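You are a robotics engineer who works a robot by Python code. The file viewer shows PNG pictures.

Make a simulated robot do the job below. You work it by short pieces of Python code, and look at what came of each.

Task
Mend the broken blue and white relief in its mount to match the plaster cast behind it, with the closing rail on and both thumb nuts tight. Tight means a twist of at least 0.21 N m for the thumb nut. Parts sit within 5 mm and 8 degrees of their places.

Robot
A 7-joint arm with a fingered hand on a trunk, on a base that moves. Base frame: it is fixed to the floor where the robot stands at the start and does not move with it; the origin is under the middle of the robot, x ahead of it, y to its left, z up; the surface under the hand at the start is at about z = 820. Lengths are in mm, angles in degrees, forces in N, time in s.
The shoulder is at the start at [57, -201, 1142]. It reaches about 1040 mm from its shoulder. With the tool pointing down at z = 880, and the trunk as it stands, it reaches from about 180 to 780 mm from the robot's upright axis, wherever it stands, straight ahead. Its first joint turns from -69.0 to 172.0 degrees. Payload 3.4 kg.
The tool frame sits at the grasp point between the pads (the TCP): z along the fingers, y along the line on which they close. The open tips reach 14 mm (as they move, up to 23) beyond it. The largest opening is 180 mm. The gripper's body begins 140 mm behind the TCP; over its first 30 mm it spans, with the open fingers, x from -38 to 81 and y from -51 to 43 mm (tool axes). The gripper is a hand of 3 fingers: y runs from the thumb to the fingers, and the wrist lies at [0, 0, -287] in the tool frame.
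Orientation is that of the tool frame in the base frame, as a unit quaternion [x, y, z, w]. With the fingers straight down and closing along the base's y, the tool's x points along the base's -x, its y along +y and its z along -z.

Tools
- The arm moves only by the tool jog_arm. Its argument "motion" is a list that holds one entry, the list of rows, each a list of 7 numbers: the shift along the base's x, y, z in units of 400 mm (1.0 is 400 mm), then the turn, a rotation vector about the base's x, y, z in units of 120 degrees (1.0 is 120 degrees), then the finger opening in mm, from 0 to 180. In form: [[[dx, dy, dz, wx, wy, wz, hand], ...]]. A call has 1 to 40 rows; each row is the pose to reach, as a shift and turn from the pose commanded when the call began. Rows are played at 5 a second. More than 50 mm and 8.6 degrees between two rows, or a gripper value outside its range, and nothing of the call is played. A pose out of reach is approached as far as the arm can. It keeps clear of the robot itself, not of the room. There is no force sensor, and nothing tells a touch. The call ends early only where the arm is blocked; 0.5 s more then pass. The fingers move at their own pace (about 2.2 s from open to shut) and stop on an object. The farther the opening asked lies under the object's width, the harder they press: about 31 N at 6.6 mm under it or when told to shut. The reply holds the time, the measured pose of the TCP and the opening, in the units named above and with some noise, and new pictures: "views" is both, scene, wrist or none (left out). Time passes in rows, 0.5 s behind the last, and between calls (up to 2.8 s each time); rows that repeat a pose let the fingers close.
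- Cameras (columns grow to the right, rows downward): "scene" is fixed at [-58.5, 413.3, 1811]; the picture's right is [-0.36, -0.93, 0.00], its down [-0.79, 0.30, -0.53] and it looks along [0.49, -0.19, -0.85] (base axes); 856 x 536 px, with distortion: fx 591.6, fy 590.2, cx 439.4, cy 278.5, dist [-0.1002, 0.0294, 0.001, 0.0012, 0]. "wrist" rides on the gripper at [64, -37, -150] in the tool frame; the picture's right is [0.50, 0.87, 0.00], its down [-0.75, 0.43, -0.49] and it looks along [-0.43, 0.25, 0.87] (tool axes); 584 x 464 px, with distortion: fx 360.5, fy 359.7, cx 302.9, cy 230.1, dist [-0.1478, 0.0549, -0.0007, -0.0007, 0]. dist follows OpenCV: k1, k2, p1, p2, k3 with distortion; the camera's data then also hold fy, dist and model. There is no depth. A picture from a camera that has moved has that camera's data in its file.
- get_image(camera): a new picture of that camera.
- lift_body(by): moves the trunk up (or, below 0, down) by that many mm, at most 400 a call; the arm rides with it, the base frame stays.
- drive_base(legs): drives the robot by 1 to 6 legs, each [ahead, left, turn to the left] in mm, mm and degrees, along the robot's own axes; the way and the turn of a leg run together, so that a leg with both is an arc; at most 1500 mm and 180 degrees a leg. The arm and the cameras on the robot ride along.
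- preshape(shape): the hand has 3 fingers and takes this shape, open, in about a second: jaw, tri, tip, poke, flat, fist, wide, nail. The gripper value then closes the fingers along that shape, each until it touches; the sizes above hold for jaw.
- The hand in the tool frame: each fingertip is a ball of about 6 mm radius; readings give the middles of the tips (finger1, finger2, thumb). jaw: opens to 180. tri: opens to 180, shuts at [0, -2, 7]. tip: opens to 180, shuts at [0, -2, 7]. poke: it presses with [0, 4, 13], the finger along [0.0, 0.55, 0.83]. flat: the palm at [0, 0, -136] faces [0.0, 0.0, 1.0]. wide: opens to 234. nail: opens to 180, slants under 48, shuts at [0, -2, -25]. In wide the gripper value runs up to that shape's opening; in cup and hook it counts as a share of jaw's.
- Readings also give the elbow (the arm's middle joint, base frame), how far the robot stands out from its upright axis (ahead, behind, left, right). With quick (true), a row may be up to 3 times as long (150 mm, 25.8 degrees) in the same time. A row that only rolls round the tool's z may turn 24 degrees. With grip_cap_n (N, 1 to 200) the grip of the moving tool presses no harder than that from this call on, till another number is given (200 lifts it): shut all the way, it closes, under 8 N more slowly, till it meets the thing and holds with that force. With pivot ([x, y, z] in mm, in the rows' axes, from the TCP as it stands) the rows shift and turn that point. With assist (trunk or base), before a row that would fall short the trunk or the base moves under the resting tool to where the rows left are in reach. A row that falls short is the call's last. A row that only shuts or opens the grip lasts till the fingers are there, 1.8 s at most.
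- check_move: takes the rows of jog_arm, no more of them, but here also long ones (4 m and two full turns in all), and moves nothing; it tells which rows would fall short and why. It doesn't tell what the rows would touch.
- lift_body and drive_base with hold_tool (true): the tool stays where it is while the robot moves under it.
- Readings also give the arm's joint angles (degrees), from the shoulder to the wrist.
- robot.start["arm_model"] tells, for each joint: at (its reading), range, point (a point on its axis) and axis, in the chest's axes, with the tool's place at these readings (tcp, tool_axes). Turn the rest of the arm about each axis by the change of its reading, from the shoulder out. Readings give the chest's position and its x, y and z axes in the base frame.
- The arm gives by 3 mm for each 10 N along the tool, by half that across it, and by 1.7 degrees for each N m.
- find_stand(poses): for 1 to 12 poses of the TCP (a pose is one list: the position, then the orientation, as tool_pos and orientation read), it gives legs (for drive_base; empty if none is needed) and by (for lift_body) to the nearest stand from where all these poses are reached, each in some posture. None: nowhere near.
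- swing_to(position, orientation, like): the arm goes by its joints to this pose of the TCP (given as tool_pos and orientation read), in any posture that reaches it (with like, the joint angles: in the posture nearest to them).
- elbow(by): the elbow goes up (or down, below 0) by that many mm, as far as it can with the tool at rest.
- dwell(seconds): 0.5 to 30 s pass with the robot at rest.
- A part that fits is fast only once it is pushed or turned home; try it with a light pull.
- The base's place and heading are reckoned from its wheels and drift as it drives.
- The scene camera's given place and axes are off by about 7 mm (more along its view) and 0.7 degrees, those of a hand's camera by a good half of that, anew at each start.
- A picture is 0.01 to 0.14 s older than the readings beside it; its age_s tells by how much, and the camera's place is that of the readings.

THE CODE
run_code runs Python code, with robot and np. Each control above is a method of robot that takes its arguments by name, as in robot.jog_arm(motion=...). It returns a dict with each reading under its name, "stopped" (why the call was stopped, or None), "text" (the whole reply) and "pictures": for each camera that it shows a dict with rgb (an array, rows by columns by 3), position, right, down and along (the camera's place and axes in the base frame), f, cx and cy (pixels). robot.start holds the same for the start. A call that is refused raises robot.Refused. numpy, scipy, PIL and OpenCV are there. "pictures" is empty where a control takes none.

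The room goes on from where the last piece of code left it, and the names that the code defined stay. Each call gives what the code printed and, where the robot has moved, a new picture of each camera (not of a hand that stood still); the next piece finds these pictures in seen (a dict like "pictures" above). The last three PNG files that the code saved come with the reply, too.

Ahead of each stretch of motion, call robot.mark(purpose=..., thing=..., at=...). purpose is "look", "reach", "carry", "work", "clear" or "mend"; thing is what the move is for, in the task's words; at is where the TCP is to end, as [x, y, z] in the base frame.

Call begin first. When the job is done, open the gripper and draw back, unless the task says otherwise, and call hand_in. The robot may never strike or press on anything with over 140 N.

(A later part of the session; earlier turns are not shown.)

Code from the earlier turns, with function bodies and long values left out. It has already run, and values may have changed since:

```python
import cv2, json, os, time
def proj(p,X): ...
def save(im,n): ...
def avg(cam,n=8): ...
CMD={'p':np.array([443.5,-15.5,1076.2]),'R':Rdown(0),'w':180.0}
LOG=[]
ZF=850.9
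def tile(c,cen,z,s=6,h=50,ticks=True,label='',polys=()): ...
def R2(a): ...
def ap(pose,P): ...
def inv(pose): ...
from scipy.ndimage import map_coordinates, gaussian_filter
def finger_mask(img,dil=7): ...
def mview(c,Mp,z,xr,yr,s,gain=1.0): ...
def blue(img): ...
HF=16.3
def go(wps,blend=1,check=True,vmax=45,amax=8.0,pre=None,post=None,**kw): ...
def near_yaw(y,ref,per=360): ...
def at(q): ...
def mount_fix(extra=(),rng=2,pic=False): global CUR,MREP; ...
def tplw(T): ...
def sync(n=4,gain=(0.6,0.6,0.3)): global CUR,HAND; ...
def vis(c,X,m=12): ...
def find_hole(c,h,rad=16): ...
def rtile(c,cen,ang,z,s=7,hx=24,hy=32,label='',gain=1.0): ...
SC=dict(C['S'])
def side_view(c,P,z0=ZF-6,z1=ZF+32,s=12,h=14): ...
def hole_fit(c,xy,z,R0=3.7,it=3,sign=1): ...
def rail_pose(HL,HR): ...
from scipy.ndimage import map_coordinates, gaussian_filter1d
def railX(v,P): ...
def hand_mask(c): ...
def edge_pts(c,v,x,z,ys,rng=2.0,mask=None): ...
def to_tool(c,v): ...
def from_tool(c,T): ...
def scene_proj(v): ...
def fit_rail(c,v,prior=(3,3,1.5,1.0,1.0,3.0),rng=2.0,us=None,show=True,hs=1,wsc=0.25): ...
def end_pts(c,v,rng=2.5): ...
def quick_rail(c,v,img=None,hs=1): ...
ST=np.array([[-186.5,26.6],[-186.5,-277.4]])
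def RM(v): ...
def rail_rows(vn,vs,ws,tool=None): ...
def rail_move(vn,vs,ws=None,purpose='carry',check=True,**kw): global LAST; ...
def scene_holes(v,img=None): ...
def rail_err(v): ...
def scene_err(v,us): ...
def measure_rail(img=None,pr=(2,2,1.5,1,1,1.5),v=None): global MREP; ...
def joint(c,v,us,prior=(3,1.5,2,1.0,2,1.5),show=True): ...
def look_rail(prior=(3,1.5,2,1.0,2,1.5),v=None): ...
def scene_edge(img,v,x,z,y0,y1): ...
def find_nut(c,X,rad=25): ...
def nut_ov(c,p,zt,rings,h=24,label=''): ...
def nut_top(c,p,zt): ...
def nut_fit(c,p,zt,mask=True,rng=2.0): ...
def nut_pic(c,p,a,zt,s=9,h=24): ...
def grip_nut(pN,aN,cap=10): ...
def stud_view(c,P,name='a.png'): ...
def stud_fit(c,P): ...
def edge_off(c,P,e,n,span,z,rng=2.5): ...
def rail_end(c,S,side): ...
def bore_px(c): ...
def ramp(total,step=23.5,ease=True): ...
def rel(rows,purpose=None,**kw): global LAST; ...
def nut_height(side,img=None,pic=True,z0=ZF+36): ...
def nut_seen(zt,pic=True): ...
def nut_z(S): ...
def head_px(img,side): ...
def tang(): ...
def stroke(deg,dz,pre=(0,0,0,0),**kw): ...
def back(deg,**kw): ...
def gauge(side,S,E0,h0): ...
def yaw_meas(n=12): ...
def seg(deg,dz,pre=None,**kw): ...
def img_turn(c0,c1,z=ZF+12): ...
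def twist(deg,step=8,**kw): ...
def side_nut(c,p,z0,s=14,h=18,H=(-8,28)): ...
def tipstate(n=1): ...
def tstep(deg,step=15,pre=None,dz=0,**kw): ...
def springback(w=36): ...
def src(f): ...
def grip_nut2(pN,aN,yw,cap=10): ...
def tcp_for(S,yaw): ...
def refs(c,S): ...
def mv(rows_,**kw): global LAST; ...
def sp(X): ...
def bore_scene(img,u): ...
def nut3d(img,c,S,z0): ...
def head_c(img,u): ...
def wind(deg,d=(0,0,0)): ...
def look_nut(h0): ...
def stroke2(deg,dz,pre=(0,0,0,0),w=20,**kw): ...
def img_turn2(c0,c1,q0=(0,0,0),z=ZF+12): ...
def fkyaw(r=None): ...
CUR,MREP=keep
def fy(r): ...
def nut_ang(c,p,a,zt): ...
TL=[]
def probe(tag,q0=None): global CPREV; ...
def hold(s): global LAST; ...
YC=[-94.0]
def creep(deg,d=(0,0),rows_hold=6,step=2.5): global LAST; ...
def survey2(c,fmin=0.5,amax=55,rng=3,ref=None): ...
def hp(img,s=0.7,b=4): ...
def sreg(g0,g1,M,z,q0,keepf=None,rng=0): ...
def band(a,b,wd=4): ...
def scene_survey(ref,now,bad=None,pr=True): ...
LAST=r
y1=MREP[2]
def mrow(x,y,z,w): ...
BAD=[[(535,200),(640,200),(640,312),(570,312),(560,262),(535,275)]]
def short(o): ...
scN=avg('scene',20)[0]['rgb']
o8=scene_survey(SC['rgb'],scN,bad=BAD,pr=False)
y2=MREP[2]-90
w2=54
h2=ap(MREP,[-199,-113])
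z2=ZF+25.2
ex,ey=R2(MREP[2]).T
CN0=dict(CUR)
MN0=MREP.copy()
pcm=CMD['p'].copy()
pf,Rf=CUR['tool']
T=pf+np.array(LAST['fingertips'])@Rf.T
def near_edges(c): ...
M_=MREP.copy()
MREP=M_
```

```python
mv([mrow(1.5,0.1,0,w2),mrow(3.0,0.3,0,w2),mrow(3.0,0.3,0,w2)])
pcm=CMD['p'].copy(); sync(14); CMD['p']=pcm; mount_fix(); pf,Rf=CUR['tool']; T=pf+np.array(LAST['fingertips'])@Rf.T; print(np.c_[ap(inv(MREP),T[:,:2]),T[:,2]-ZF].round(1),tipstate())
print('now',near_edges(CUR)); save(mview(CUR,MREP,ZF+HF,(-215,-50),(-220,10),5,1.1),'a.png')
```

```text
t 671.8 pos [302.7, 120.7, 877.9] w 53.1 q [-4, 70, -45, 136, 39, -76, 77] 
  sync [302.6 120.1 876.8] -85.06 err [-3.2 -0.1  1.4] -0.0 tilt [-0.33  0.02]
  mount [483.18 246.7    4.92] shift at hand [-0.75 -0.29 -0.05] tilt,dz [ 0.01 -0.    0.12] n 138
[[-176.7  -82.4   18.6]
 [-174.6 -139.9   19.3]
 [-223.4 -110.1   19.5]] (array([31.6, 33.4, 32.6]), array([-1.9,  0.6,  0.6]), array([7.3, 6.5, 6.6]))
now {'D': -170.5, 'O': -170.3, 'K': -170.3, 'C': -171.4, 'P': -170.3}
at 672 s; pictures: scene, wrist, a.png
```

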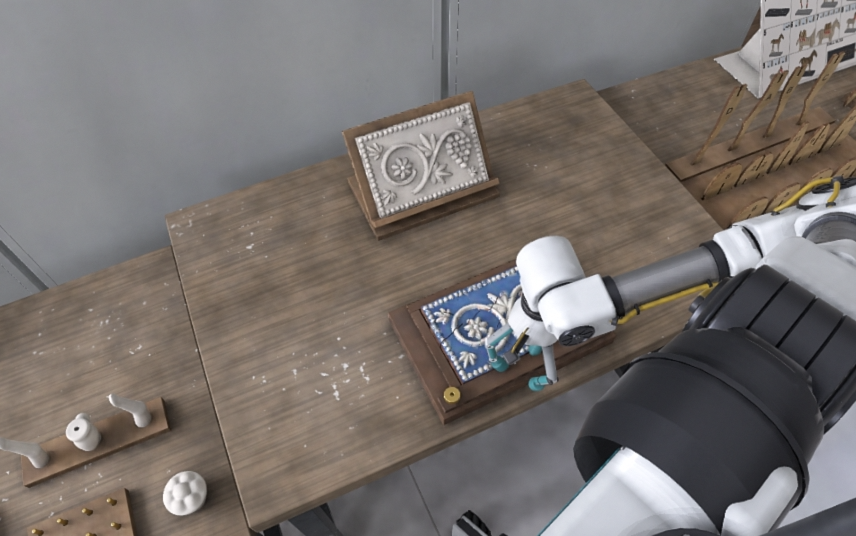

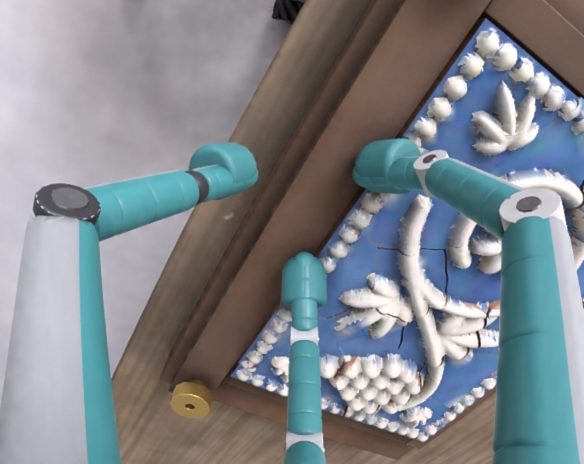

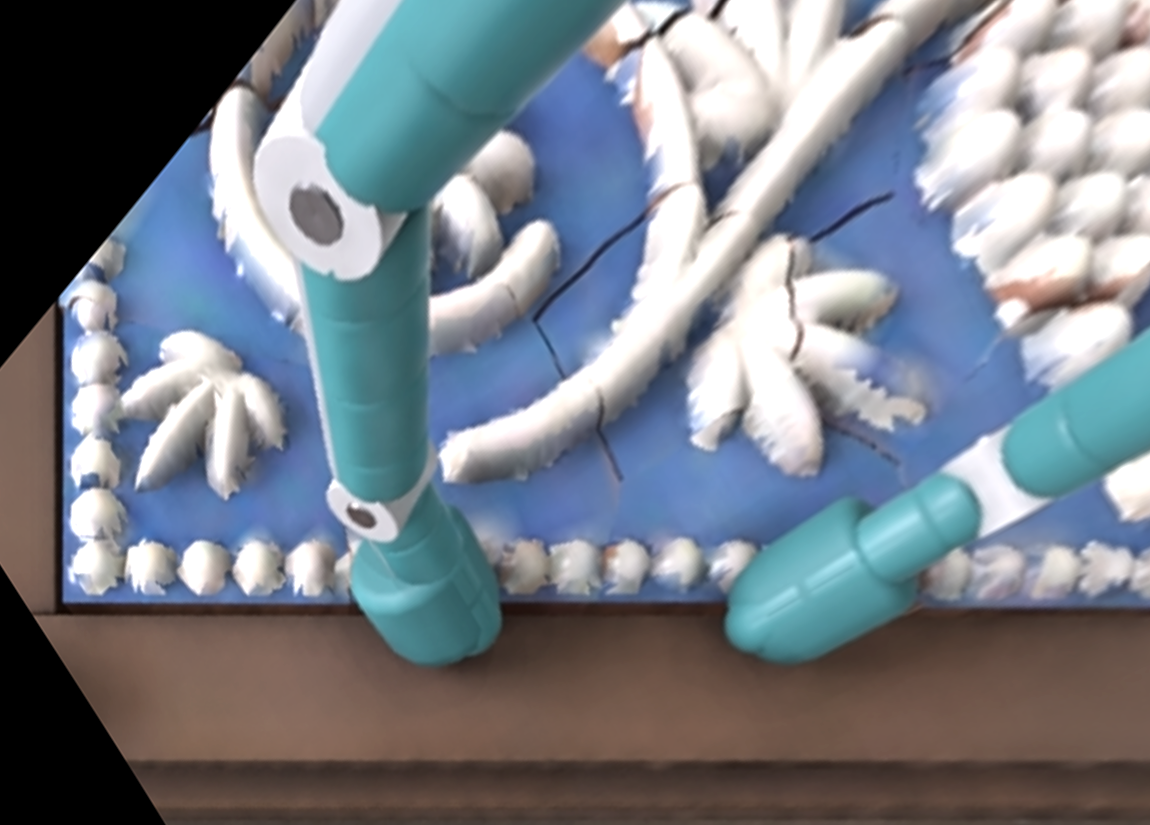

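```python
mv([mrow(1.3,0.1,0,w2),mrow(2.4,0.2,0,w2),mrow(2.4,0.2,0,w2),mrow(-3,0,0,w2),mrow(-7,0,4,w2),mrow(-7,0,20,w2)])
SLn=ap(MREP,ST[0])+[1.0,0.3]; yw=-80.5
robot.mark(purpose='reach',thing='thumb nut',at=at(np.r_[SLn,ZF+30]))
go([(np.r_[CMD['p'][:2]+[0,10],906],y2,52),(np.r_[SLn,906],yw,44),(np.r_[SLn,ZF+50],yw,44)],blend=0.7,vmax=40,post=[np.r_[SLn,ZF+50,yw,44]])
sync(14); mount_fix(); p,a=nut_seen(ZF+29.5); print(p,(a-MREP[2])%30)
scN=avg('scene',24)[0]['rgb']; save(cv2.resize(scN[200:460,360:700],None,fx=3.5,fy=3.5,interpolation=cv2.INTER_CUBIC),'b.png')
```

```text
t 673.5 pos [298.9, 122.1, 896.4] w 54.9 q [-5, 72, -44, 140, 40, -76, 79] 
t 675.5 pos [295.2, 259.4, 900.1] w 44.1 q [11, 47, -54, 136, 36, -99, 78] 
  sync [295.  258.4 901. ] -80.39 err [-1.8  1.4  0.3] 0.2 tilt [-0.09  0.07]
  mount [482.87 246.44   4.87] shift at hand [-0.31 -0.12 -0.04] tilt,dz [-0.02  0.07 -0.14] n 270
  nut - tcp [ 0.7  -0.73] along view 1.01 sideways 0.07 flat 7.0 vs fingers -2.6 r 13.56 n 120 bore [ 0.01 -0.  ]
[295.71733029 257.63108885] 2.0882900603161154
at 675 s; pictures: scene, wrist, a.png, b.png
```

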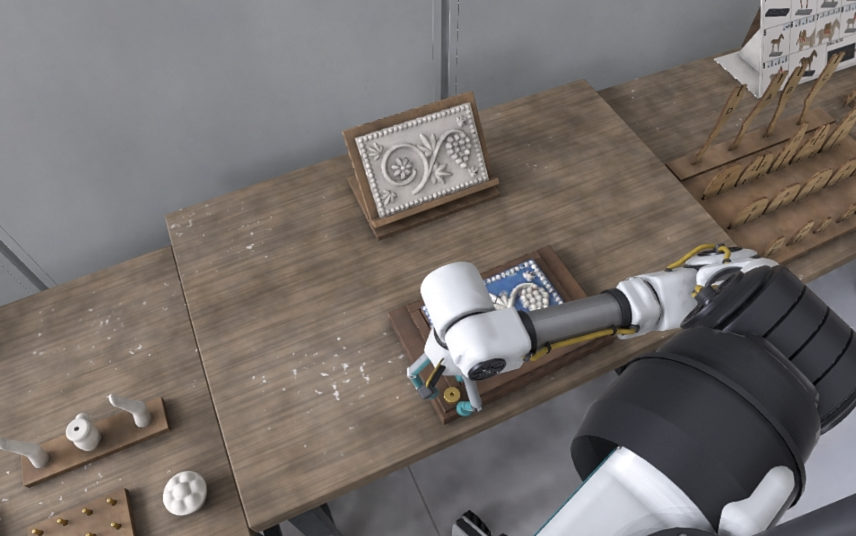

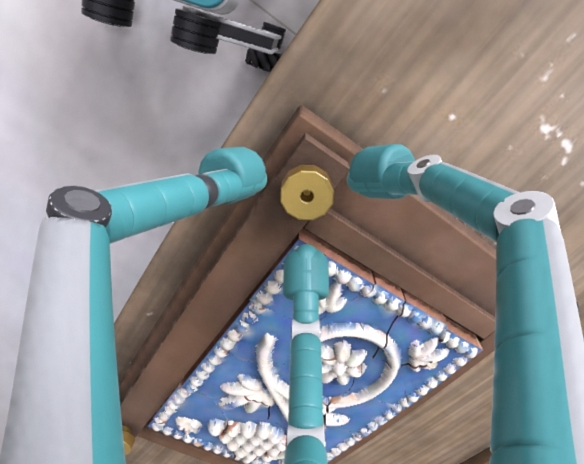

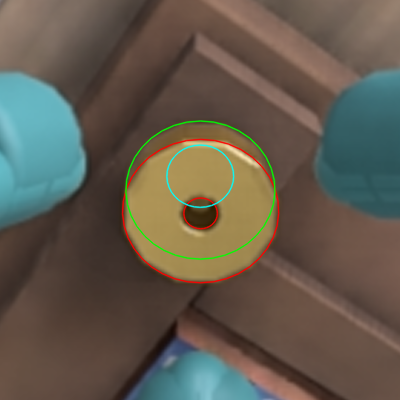

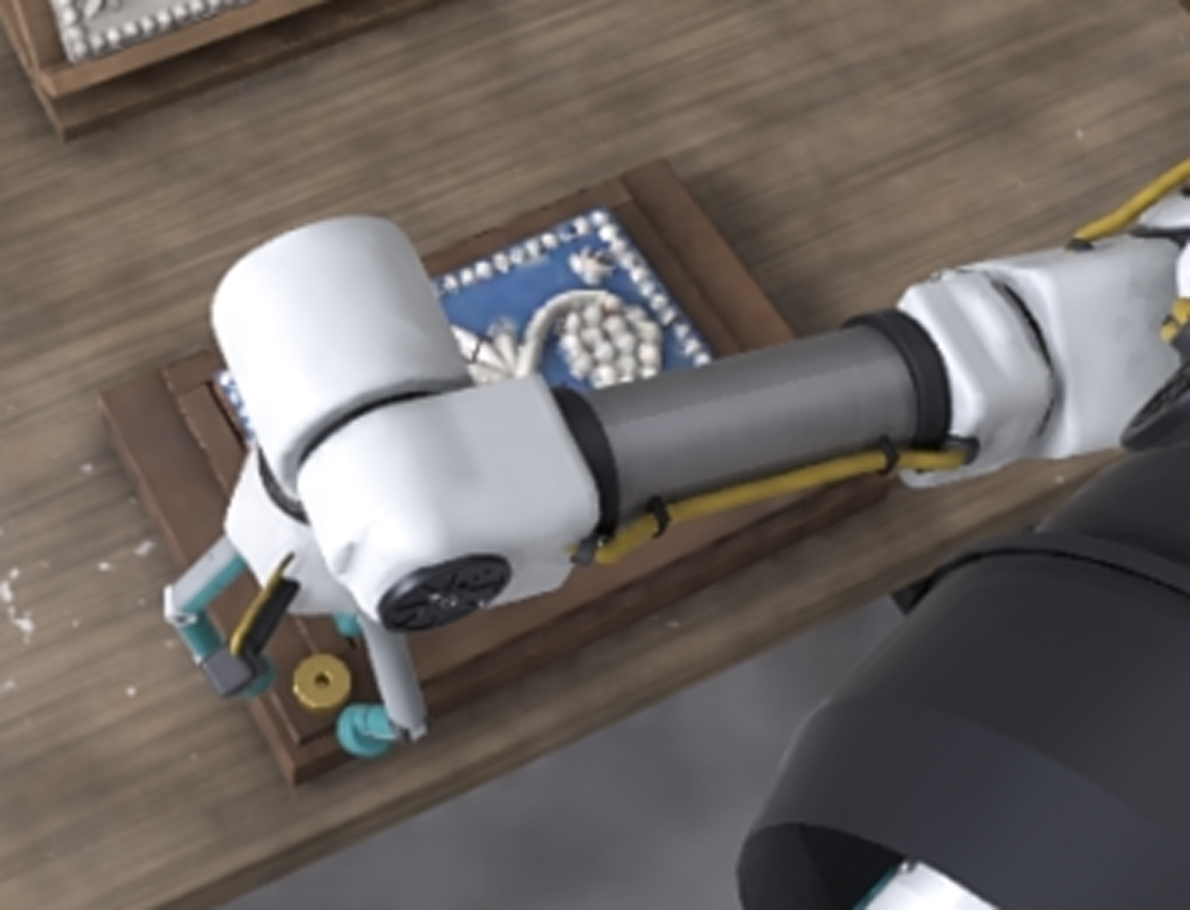

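```python
d=np.array([0.5,-0.6]); dz=880.6-CMD['p'][2]
robot.mark(purpose='reach',thing='thumb nut',at=at(CMD['p']+np.r_[d,dz]))
mv([(*d,dz*0.3,0,44),(*d,dz*0.7,0,41),(*d,dz*0.95,0,38),(*d,dz,0,36)])
YC[0]=fkyaw()+0.13; probe('free'); pf,Rf=CUR['tool']; p,a=nut_seen(ZF+29.5); off=p-pf[:2]-np.array([0.2,0.0])
if np.linalg.norm(off)<2.0:
    o_=off*0.7; u=np.array([np.cos(np.radians(85)),np.sin(np.radians(85))])
    rws=[(*o_,0,0,30)]+[(*o_,0,0,20)]*3+[(*(o_+u*3.3*x/29),0,-x,20) for x in (12,24,29)]
    r=rel(rws,'work',grip_cap_n=35,quick=True); YC[0]-=29; probe('wound')
    rad,lat,tz=tipstate()
    if lat.max()<3 and tz.min()>3: hold(1.3); probe('hold')
```

```text
t 676.8 pos [296.3, 258.6, 880.9] w 36.8 q [10, 47, -55, 133, 34, -96, 77] 
free t 676.8 flat 7.3 hand-flat 2.5 lag 0.0 J7 77.0 lat [-0.8  1.3  0.1] rad [24.7 24.8 25. ] z [7.5 7.8 6.7] w 36.8 nut in tool [0.4 0. ] pos [296.3, 258.6, 880.9]
  nut - tcp [-0.05  0.38] along view -0.33 sideways 0.2 flat 7.1 vs fingers -2.5 r 13.62 n 110 bore [-0.05  0.1 ]
t 679.1 pos [297.0, 259.9, 880.7] w 27.7 q [5, 42, -49, 132, 31, -100, 102] 
wound t 679.1 flat 7.3 hand-flat 3.4 lag -0.02 J7 101.6 lat [-6.3 -7.4  0.3] rad [13.9 15.5 15.2] z [5.  5.3 4.3] w 27.7 nut in tool [-1.4  1.2] pos [297.0, 259.9, 880.7]
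hold t 680.4 flat 1.8 hand-flat 9.1 lag 0.18 J7 101.4 lat [-1.9 -1.7  0.3] rad [13.9 18.7 15.2] z [4.6 6.3 4.3] w 29.2 nut in tool [-3.5  0.8] pos [296.5, 261.5, 880.6]
at 680 s; pictures: scene, wrist, a.png
```

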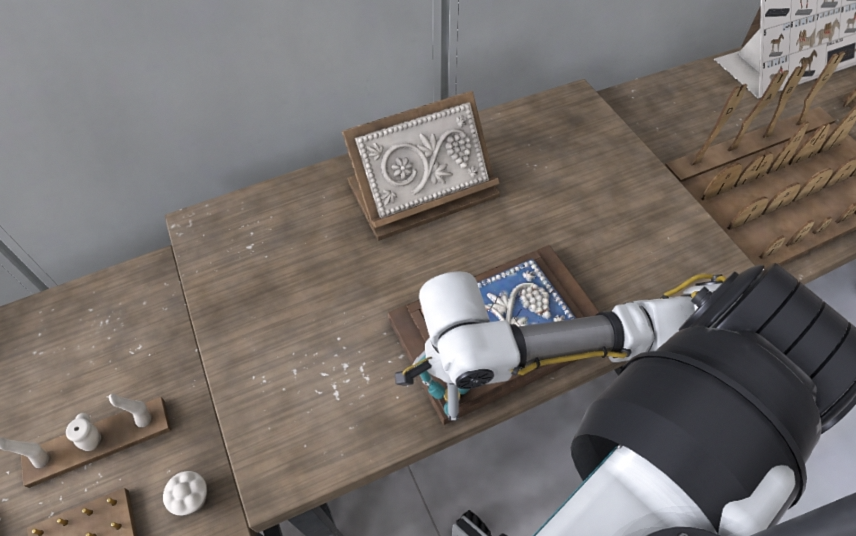

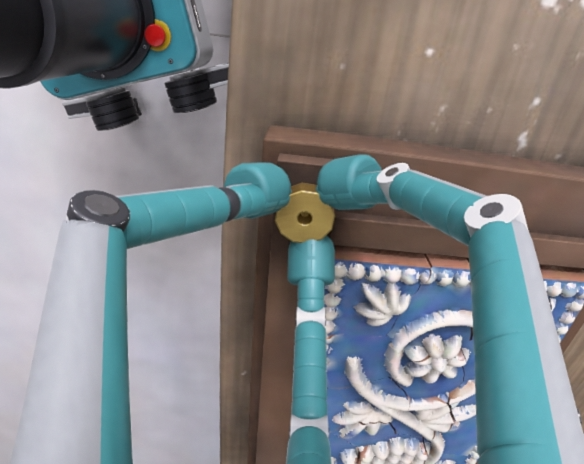

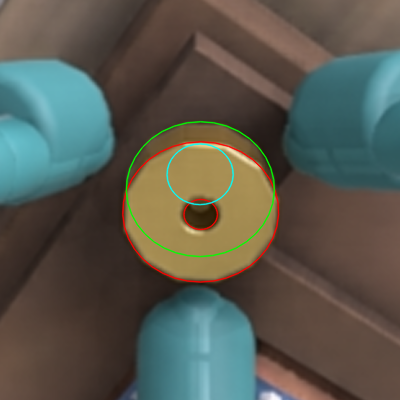

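```python
for k in range(3):
    a0=TL[-1][2]; creep(5,(0,-0.4) if k==0 else (0,0)); a=probe('+5'); adv=(a0-a+8)%30-8; rad,lat,tz=tipstate(); print('    advanced',round(adv,1))
    if adv<1.5 or TL[-1][3]>1.05 or lat.max()>3 or tz.min()<3 or rad.min()<11.5: break
```

```text
+5 t 682.6 flat 8.0 hand-flat -2.2 lag 0.01 J7 105.9 lat [-0.5 -0.5  0.2] rad [ 6.3 18.5 16.1] z [1.6 7.5 7.4] w 20.8 nut in tool [0.5 2.5] pos [293.6, 257.2, 888.1]
    advanced -6.2
at 683 s; pictures: scene, wrist
```

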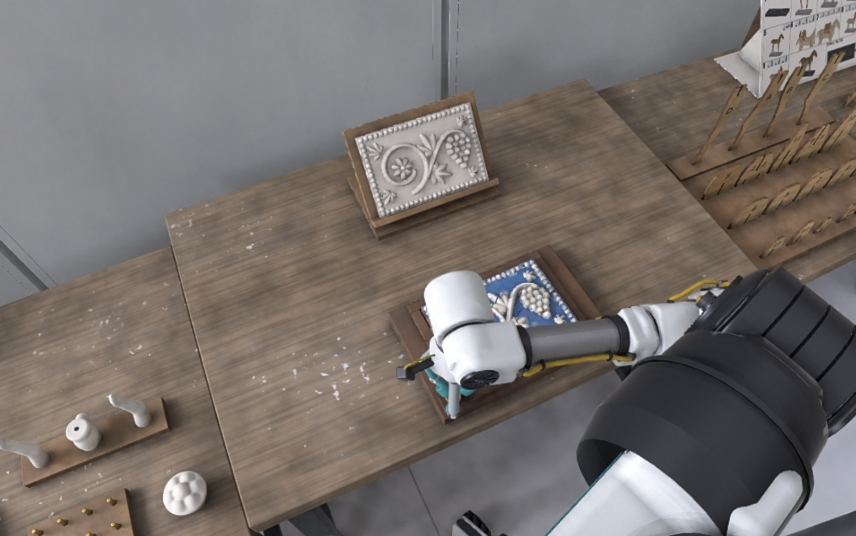

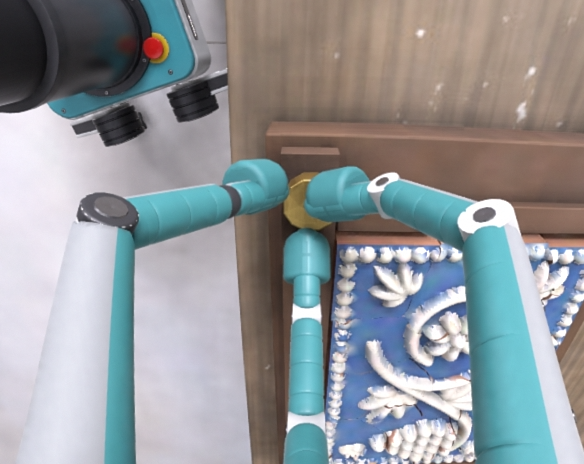

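```python
robot.mark(purpose='mend',thing='thumb nut',at=at(CMD['p']+[0,-3,24]))
mv([(0,-1,8,0,20),(0,-2,17,0,20),(0,-3,24,0,20),(0,-3,24,0,42),(0,-3,24,0,42)])
sync(14); M0=MREP.copy(); mount_fix(); p,a=nut_seen(ZF+29.5); print(p,a,(a-MREP[2])%30,MREP-M0,tipstate())
```

```text
t 688.5 pos [295.7, 257.2, 906.2] w 18.8 q [5, 42, -46, 136, 32, -104, 107] 
  sync [295.6 257.8 905. ] -114.38 err [-0.  -0.2  1.3] 0.0 tilt [0.22 0.05]
  mount [482.22 246.31   5.09] shift at hand [-0.69 -0.83  0.22] tilt,dz [-0.01 -0.01 -0.07] n 207
  nut - tcp [-0.63 -0.61] along view 0.55 sideways -0.69 flat 7.2 vs fingers 1.6 r 13.53 n 63 bore [ 0.08 -0.05]
[294.96646943 257.20794333] 7.244884012769015 2.1559988423126217 [-0.64761041 -0.13099289  0.21576323] (array([16. , 15.3, 16.1]), array([0.3, 0.7, 0.2]), array([6.8, 7.8, 7.4]))
at 697 s; pictures: scene, wrist, a.png
```

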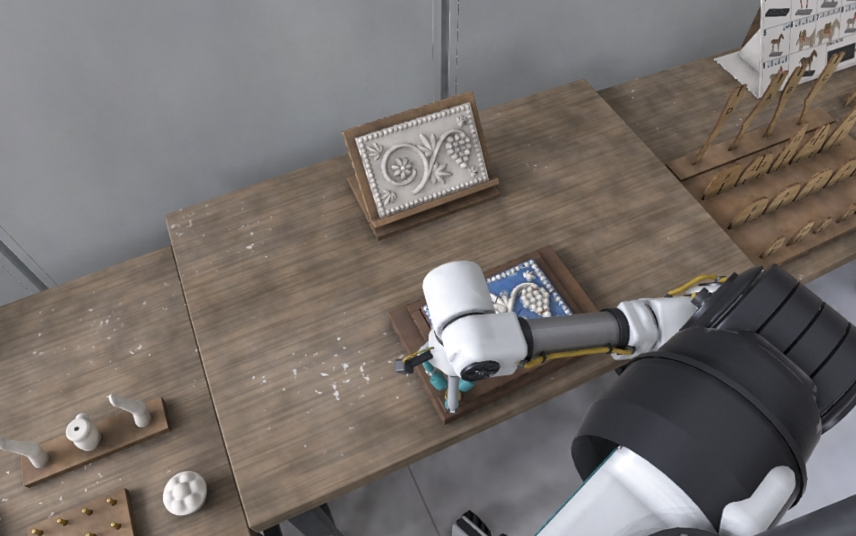

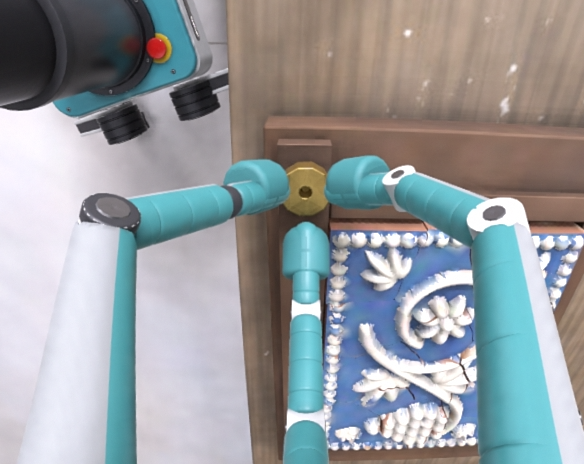

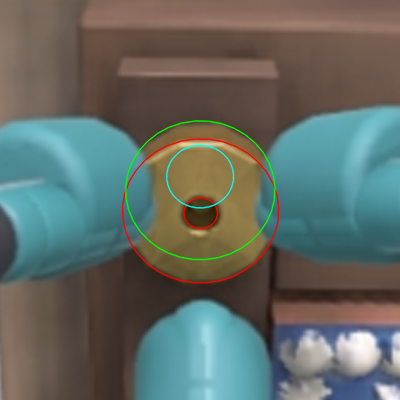

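```python
print(LOG[-1]['text']); print(LOG[-2]['text'][:400])
ims=[]
for nm,cc in [(t[0],t[4]) for t in TL[-4:]]+[('now',CUR)]:
    zt=ZF+29.5; h=hole_fit(cc,nut_top(cc,cc['tool'][0][:2],zt),zt,3.2); p_,a_=nut_fit(cc,h,zt); print(nm,p_.round(2),round(a_,2),nut_fit.n,round(nut_fit.rms,3),round(nut_fit.r,2))
    A=np.radians(7.2+15+np.arange(12)*30); t=tile(cc,p_,zt,s=9,h=20,label=nm,ticks=False)
    for an in A: cv2.circle(t,(int(round(180-np.sin(an)*15*9)),int(round(180-np.cos(an)*15*9))),3,(255,0,0),-1)
    ims.append(t)
save(np.hstack(ims),'a.png')
r=robot.get_image(camera='wrist'); print(r['text'][:300])
```

```text
time_s: 688.5
tool_pos: [295.7, 257.2, 906.2]
orientation: [0.841, 0.542, 0.002, 0.001]
width: 18.8
shape: jaw
fingertips: [[13.7, 8.3, 6.8], [-13.6, 7.0, 7.8], [0.2, -16.1, 7.4]]
joint angles: [4.8, 41.8, -45.9, 135.7, 32.2, -104.0, 106.6]
elbow: [161.1, -76.2, 1136.4]
joints allow a turn about the tool's z of: [90.0, -310.0]
trunk travel left (down, up): [-541.0, 2.0]
robot x, y, heading: [-59.4, 312.6, 21.4]
stands out: [380.0, 270.0, 260.0, 528.0]
chest position: [-55.9, 305.5, 1434.0]
chest axes: [[0.9325, 0.3611, -0.0005], [-0.361, 0.9325, 0.0041], [0.0019, -0.0036, 1.0]]
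time_s: 682.6
tool_pos: [293.6, 257.2, 888.1]
orientation: [0.84, 0.542, 0.003, 0.002]
width: 20.8
shape: jaw
fingertips: [[5.7, 2.7, 1.6], [-15.8, 9.7, 7.5], [0.2, -16.1, 7.4]]
joint angles: [4.3, 41.5, -47.2, 133.3, 30.6, -101.7, 105.9]
elbow: [161.3, -75.9, 1131.5]
joints allow a turn about the tool's z of: [120.0, -310.0]
trunk travel left (down, up): [-541.0, 2.0]
robot x, y, heading: [-59.5,
free [295.32 258.1 ] 7.13 110 0.071 13.62
wound [296.19 258.55] 7.28 47 0.044 13.67
hold [295.74 257.71] 1.7 48 0.069 13.67
+5 [296.66 256.57] 7.9 27 0.048 13.82
now [294.97 257.21] 7.24 63 0.063 13.53
taken
at 699 s; pictures: a.png
```

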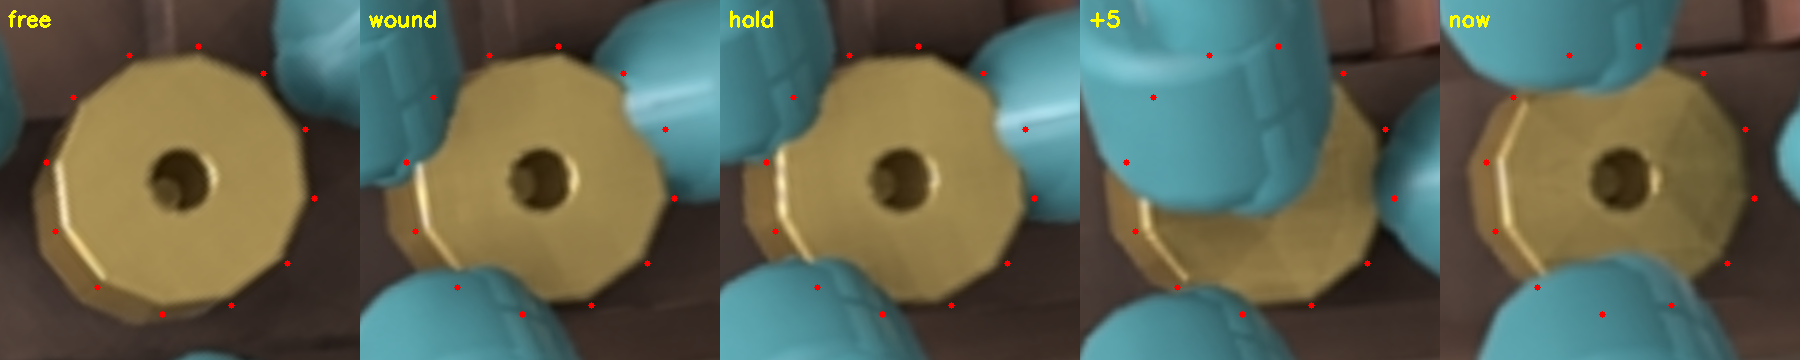

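```python
ps=[robot.get_image(camera='wrist') for _ in range(4)]; print([p_.get('time_s') for p_ in ps], ps[0].keys())
I=[p_['pictures']['wrist']['rgb'].astype(float) for p_ in ps]
save(np.hstack([I[0],I[-1],np.clip(np.abs(I[0]-I[-1])*4,0,255)]),'a.png')
ss=[robot.get_image(camera='scene')['pictures']['scene']['rgb'].astype(float) for _ in range(2)]
save(np.hstack([ss[1],np.clip(np.abs(gaussian_filter(ss[0]-ss[1],(1,1,0)))*8,0,255)]),'b.png')
print(CMD)
```

```text
[None, None, None, None] dict_keys(['stopped', 'text', 'taken', 'pictures'])
{'p': array([295.59723899, 257.81912578, 904.98242012]), 'R': array([[ 4.12823215e-01,  9.10810155e-01,  1.36218910e-03],
       [ 9.10810781e-01, -4.12823963e-01,  3.10398764e-04],
       [ 8.45058650e-04,  1.11255671e-03, -9.99999024e-01]]), 'w': 42, 'yaw': np.float64(-114.38242172821334)}
at 704 s; pictures: a.png, b.png
```

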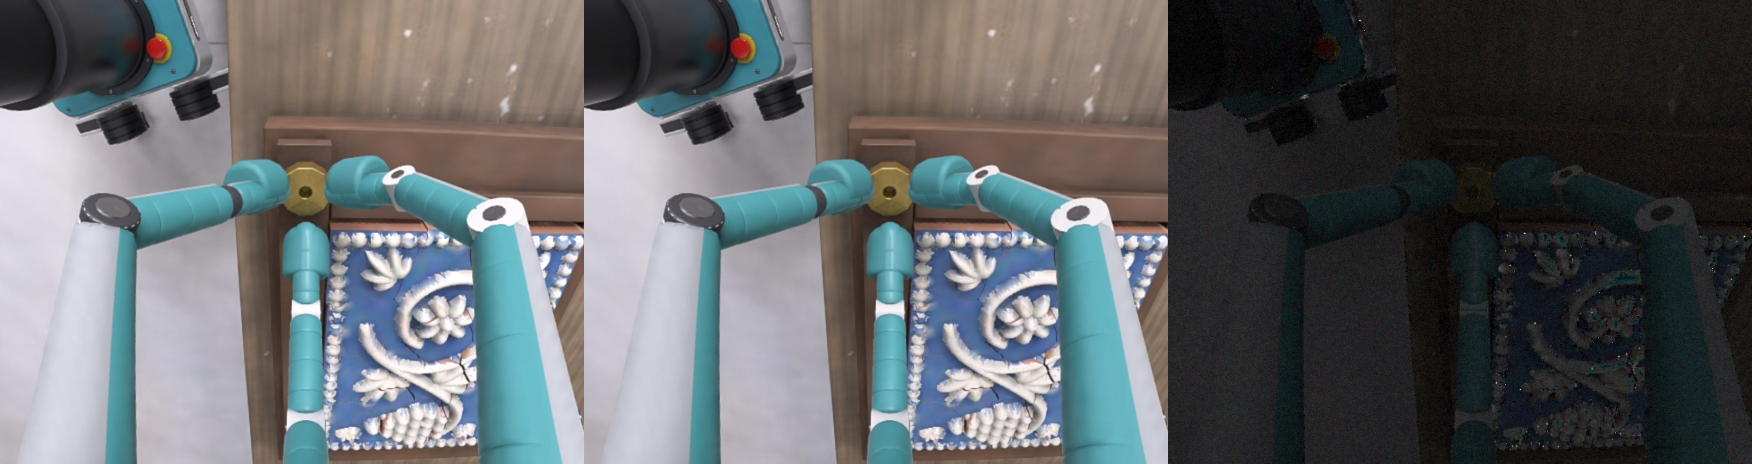

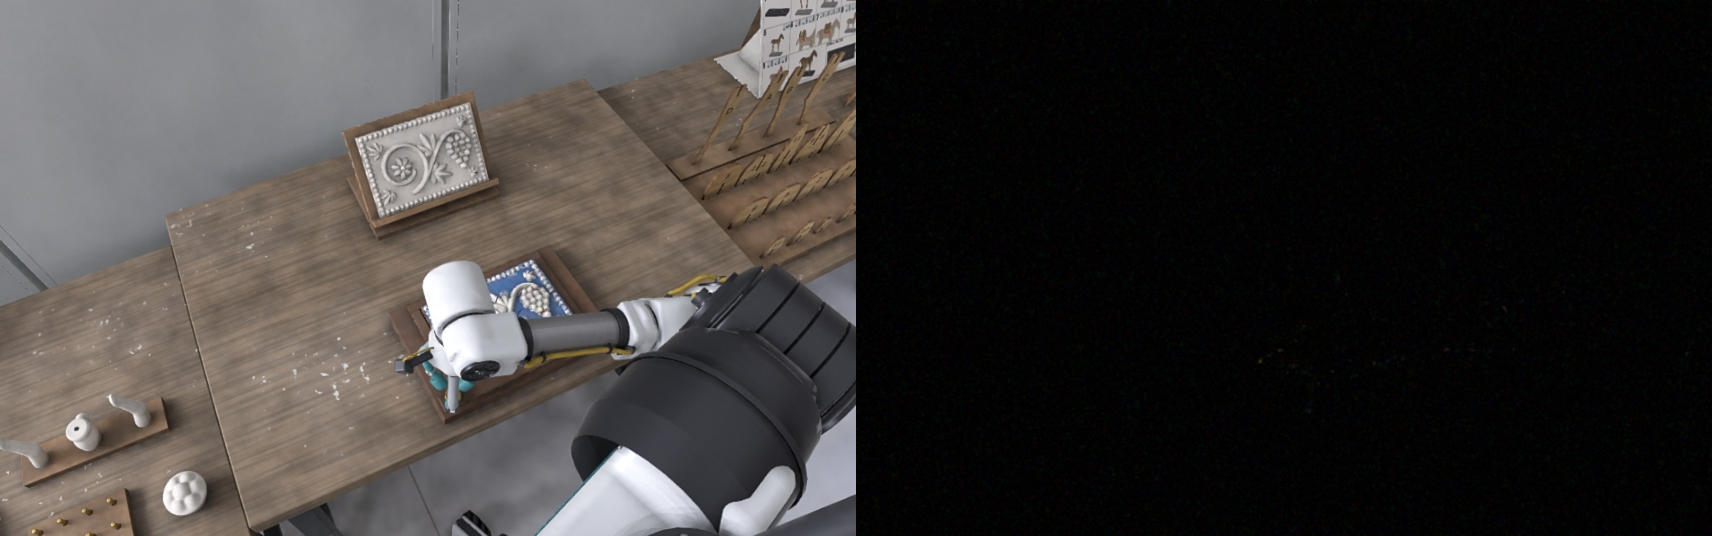

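```python
robot.mark(purpose='mend',thing='thumb nut',at=at(CMD['p']))
r=mv([(0,0,0,0,50)]); print(r['text'])
```

```text
t 705.2 pos [295.7, 257.2, 906.2] w 48.6 q [5, 42, -46, 136, 32, -104, 107] 
time_s: 705.2
tool_pos: [295.7, 257.2, 906.2]
orientation: [0.841, 0.542, 0.002, 0.001]
width: 48.6
shape: jaw
fingertips: [[27.1, 16.3, 7.4], [-27.4, 16.1, 8.5], [0.0, -30.9, 8.6]]
joint angles: [4.8, 41.8, -45.9, 135.7, 32.2, -104.0, 106.6]
elbow: [161.1, -76.2, 1136.4]
joints allow a turn about the tool's z of: [90.0, -310.0]
trunk travel left (down, up): [-541.0, 2.0]
robot x, y, heading: [-59.4, 312.6, 21.4]
stands out: [388.0, 270.0, 260.0, 528.0]
chest position: [-55.9, 305.5, 1434.0]
chest axes: [[0.9325, 0.3611, -0.0005], [-0.361, 0.9325, 0.0041], [0.0019, -0.0036, 1.0]]
at 705 s; pictures: scene, wrist
```

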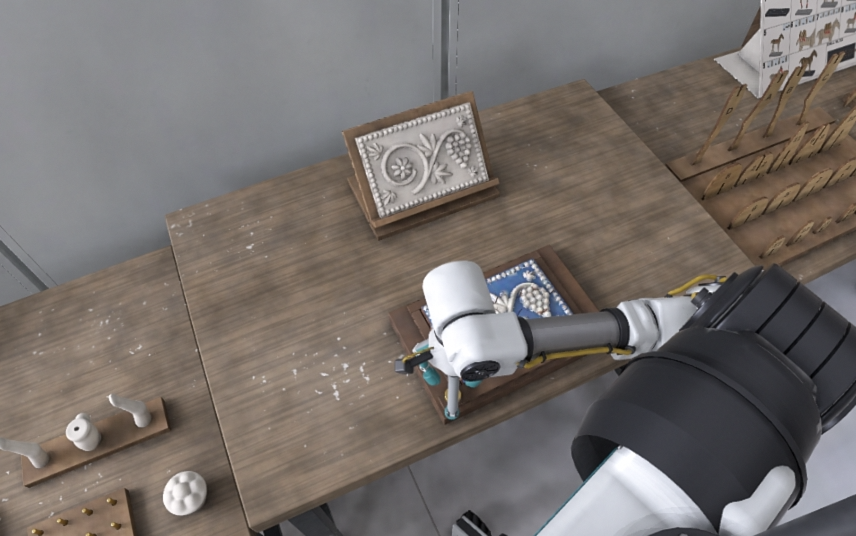

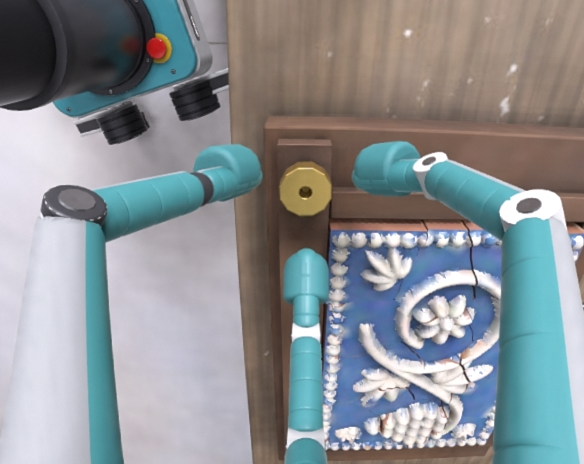

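```python
sync(14); p,a=nut_seen(ZF+29.5,pic=False); yw=near_yaw(a+2.5,-84,30); dy=yw-CMD['yaw']; d=p-CMD['p'][:2]+[0.1,0.2]; dz=877.6-CMD['p'][2]; print(a,yw,d,dz)
robot.mark(purpose='reach',thing='thumb nut',at=at(CMD['p']+np.r_[d,dz]))
mv([(*(d*f),dz*g,dy*f,w_) for f,g,w_ in ((0.22,0.12,48),(0.48,0.35,46),(0.74,0.6,44),(0.95,0.82,41),(1,0.96,38),(1,1,36))])
YC[0]=fkyaw()+0.13; probe('free'); pf,Rf=CUR['tool']; p,a=nut_seen(ZF+29.5); print(p-pf[:2],pf[2]-ZF)
```

```text
sync [295.6 257.8 905.3] -114.38 err [-0.  -0.1  0.9] 0.0 tilt [0.22 0.05]
  nut - tcp [-0.57 -0.85] along view 0.79 sideways -0.65 flat 7.2 vs fingers 1.6 r 13.6 n 120 bore [ 0.03 -0.01]
7.186167147239763 -80.31383285276024 [-0.47209635 -0.64564051] -27.650283883399993
Traceback (most recent call last):
  File "code275", line 4, in <module>
    mv([(*(d*f),dz*g,dy*f,w_) for f,g,w_ in ((0.22,0.12,48),(0.48,0.35,46),(0.74,0.6,44),(0.95,0.82,41),(1,0.96,38),(1,1,36))])
    ~~^^^^^^^^^^^^^^^^^^^^^^^^^^^^^^^^^^^^^^^^^^^^^^^^^^^^^^^^^^^^^^^^^^^^^^^^^^^^^^^^^^^^^^^^^^^^^^^^^^^^^^^^^^^^^^^^^^^^^^^^^
  File "code212", line 10, in mv
    r=robot.jog_arm(motion=[[[float(a/400),float(b/400),float(c_/400),0.,0.,float(d/120),float(w)] for a,b,c_,d,w in rows_]],**kw); LOG.append(r); LAST=r; show(r); a,b,c_,d,w=rows_[-1]
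Refused: row 2 steps farther than a row can; nothing moved
at 705 s; pictures: scene, wrist
```

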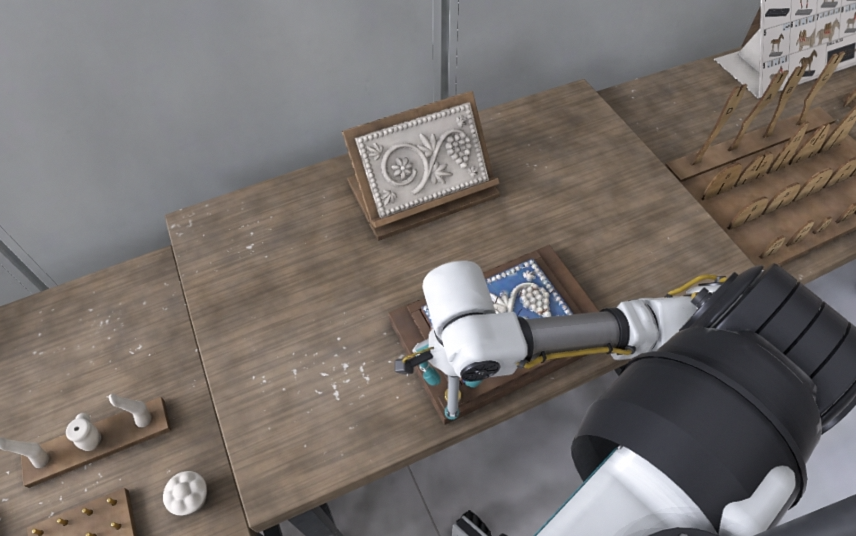

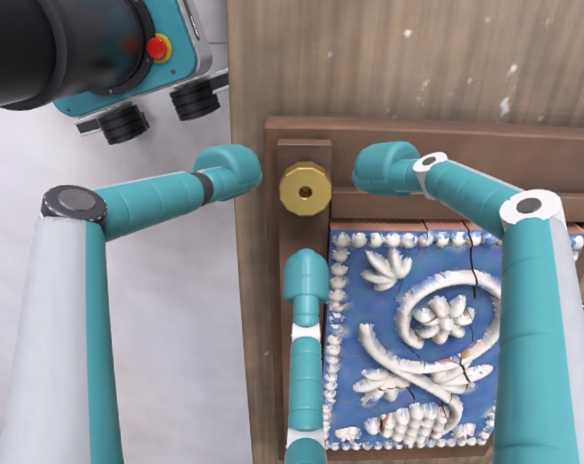

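```python
dy=dy-30
mv([(*(d*f),dz*g,dy*f,w_) for f,g,w_ in ((0.4,0.2,48),(0.8,0.5,45),(1,0.78,42),(1,0.95,39),(1,1,36))])
YC[0]=fkyaw()+0.13; probe('free'); pf,Rf=CUR['tool']; p,a=nut_seen(ZF+29.5); print(p-pf[:2],pf[2]-ZF)
```

```text
t 706.6 pos [296.5, 257.0, 877.6] w 35.9 q [4, 42, -48, 132, 31, -100, 102] 
free t 706.6 flat 7.3 hand-flat 2.4 lag 0.0 J7 101.8 lat [ 0.5 -0.1 -0.3] rad [24.3 24.6 24. ] z [7.8 6.8 6.4] w 35.9 nut in tool [ 0.3 -0.4] pos [296.5, 257.0, 877.6]
  nut - tcp [-0.29  0.41] along view -0.46 sideways -0.22 flat 7.3 vs fingers -2.4 r 13.6 n 105 bore [-0.07  0.08]
[-0.29198233  0.41499763] 26.61270526026908
at 707 s; pictures: scene, wrist, a.png
```

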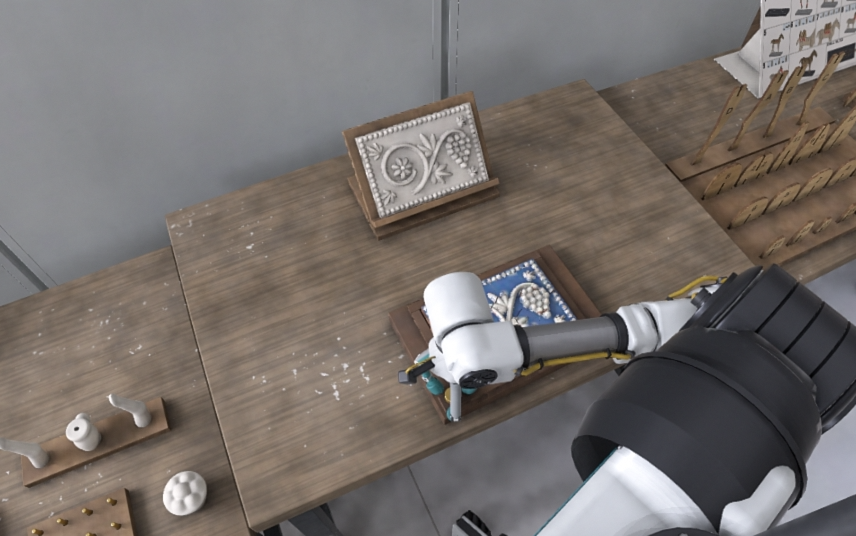

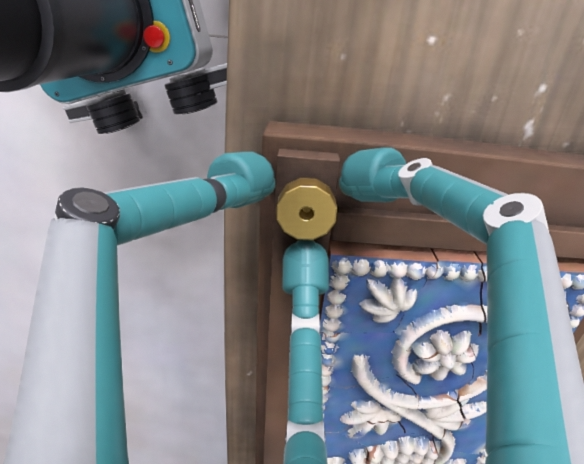

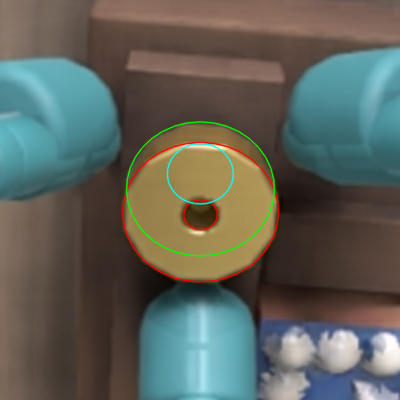

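```python
def safe():
    rad,lat,tz=tipstate(); return lat.max()<3 and tz.min()>3.2 and rad.min()>11.5
def tdir(): an=np.radians(CMD['yaw']-180); return np.array([np.cos(an),np.sin(an)])
u=R2(-11)@tdir()
rws=[(0,0,0,0,20)]*3+[(*(u*2.3*x/22),0,-x,20) for x in (10,18,22)]
r=rel(rws,'work',grip_cap_n=31,quick=True); YC[0]-=22; probe('wound')
for k in range(3):
    if not safe(): break
    hold(0.6); probe('hold')
    if tipstate()[1][:2].mean()>-1.2: break
```

```text
t 709.0 pos [297.2, 259.1, 876.0] w 24.5 q [1, 38, -43, 131, 28, -103, 119] 
wound t 709.0 flat 7.0 hand-flat 11.0 lag 0.23 J7 119.3 lat [-4.  -4.2  0.6] rad [15.1 16.6 15.9] z [6.6 6.6 6.5] w 24.5 nut in tool [-1.8  0.4] pos [297.2, 259.1, 876.0]
hold t 709.6 flat 6.9 hand-flat 11.3 lag 0.43 J7 119.1 lat [-3.2 -3.2  0.6] rad [14.9 17.  15.9] z [6.6 5.9 6.5] w 24.7 nut in tool [-2.3  0.4] pos [297.6, 259.6, 876.1]
hold t 710.2 flat 6.4 hand-flat 11.8 lag 0.53 J7 119.0 lat [-2.  -2.5  0.6] rad [14.2 17.7 15.9] z [5.3 6.4 6.5] w 24.8 nut in tool [-3.   0.2] pos [297.2, 258.9, 876.3]
hold t 710.8 flat 5.8 hand-flat 12.6 lag 0.73 J7 118.9 lat [-2.  -2.1  0.6] rad [14.2 17.7 15.9] z [5.3 7.3 6.5] w 25.0 nut in tool [-3.3  0.2] pos [297.3, 259.1, 876.3]
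at 711 s; pictures: scene, wrist
```

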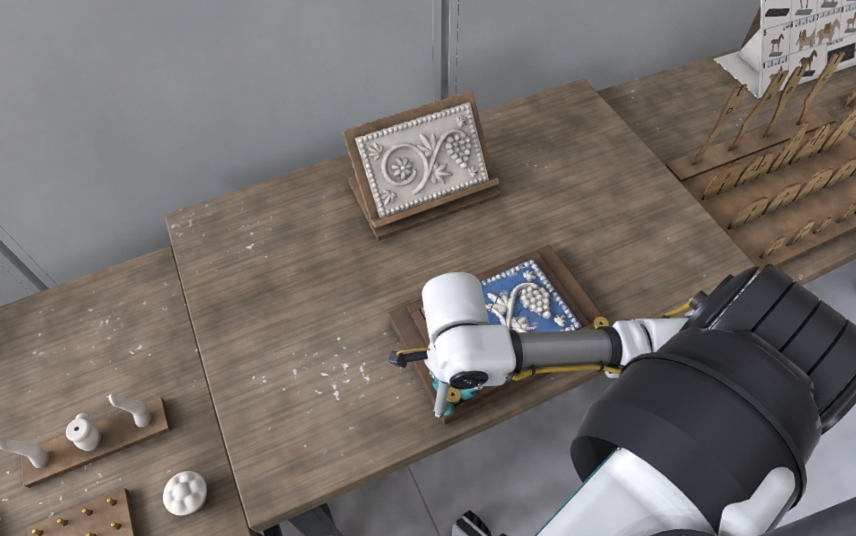

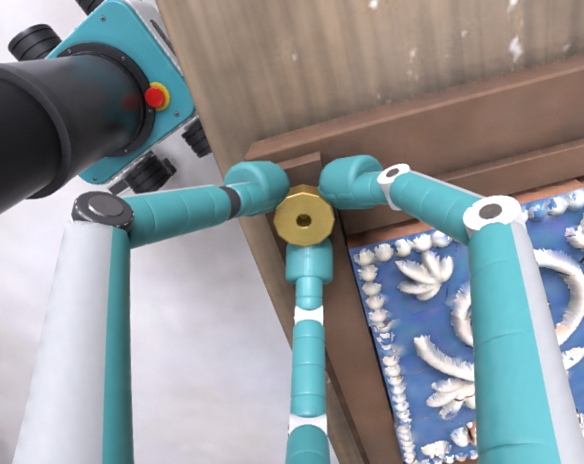

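```python
for k in range(2):
    if not safe(): break
    hold(0.6); probe('hold')
    if tipstate()[1][:2].mean()>-0.8 or TL[-1][3]>1.05: break
```

```text
hold t 711.4 flat 5.5 hand-flat 13.0 lag 0.83 J7 118.8 lat [-1.  -0.8  0.6] rad [14.3 17.8 15.9] z [6.2 6.9 6.5] w 25.0 nut in tool [-3.6  0.2] pos [297.6, 259.2, 876.4]
hold t 712.0 flat 5.4 hand-flat 13.2 lag 0.93 J7 118.7 lat [-1.  -1.   0.6] rad [14.3 18.7 15.9] z [6.2 7.3 6.5] w 25.0 nut in tool [-3.7  0.1] pos [297.7, 259.3, 876.4]
at 712 s; pictures: scene, wrist
```

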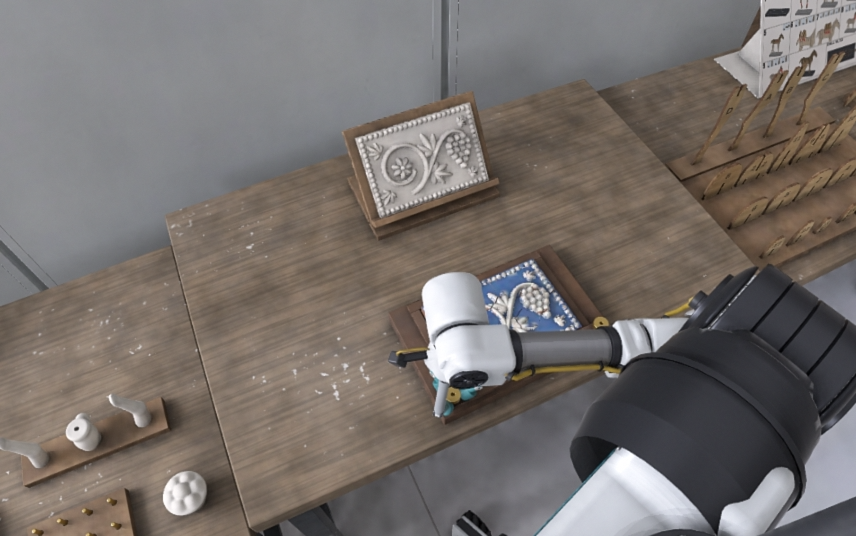

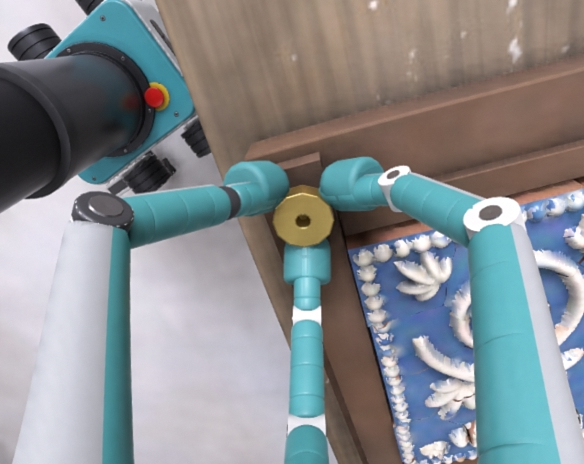

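```python
CW0=dict(CUR); y0=fkyaw(); j0=LAST['joint angles'][6]
rel([(0,0,0,0,46)]*2,'clear'); probe('released'); q=img_turn2(CW0,CUR,(0,0,-0.7)); print('spring-back FK',round(fkyaw()-y0,2),'J7',round(LAST['joint angles'][6]-j0,2),'picture',round(q[2],2))
```

```text
t 713.4 pos [297.4, 257.7, 877.7] w 46.2 q [1, 38, -43, 131, 28, -103, 119] 
released t 713.4 flat 6.9 hand-flat 10.9 lag 0.17 J7 119.3 lat [-0.3  1.2 -0.3] rad [30.1 29.  29. ] z [6.9 6.6 6.8] w 46.2 nut in tool [-2.4 -0.2] pos [297.4, 257.7, 877.7]
  hand moved x,y,turn,z,tilts [-0.775 -1.223 -0.714  0.352 -0.047  0.079] n 11065 rms 0.0231 of 0.1471
spring-back FK -0.76 J7 0.6 picture -0.71
at 713 s; pictures: scene, wrist
```

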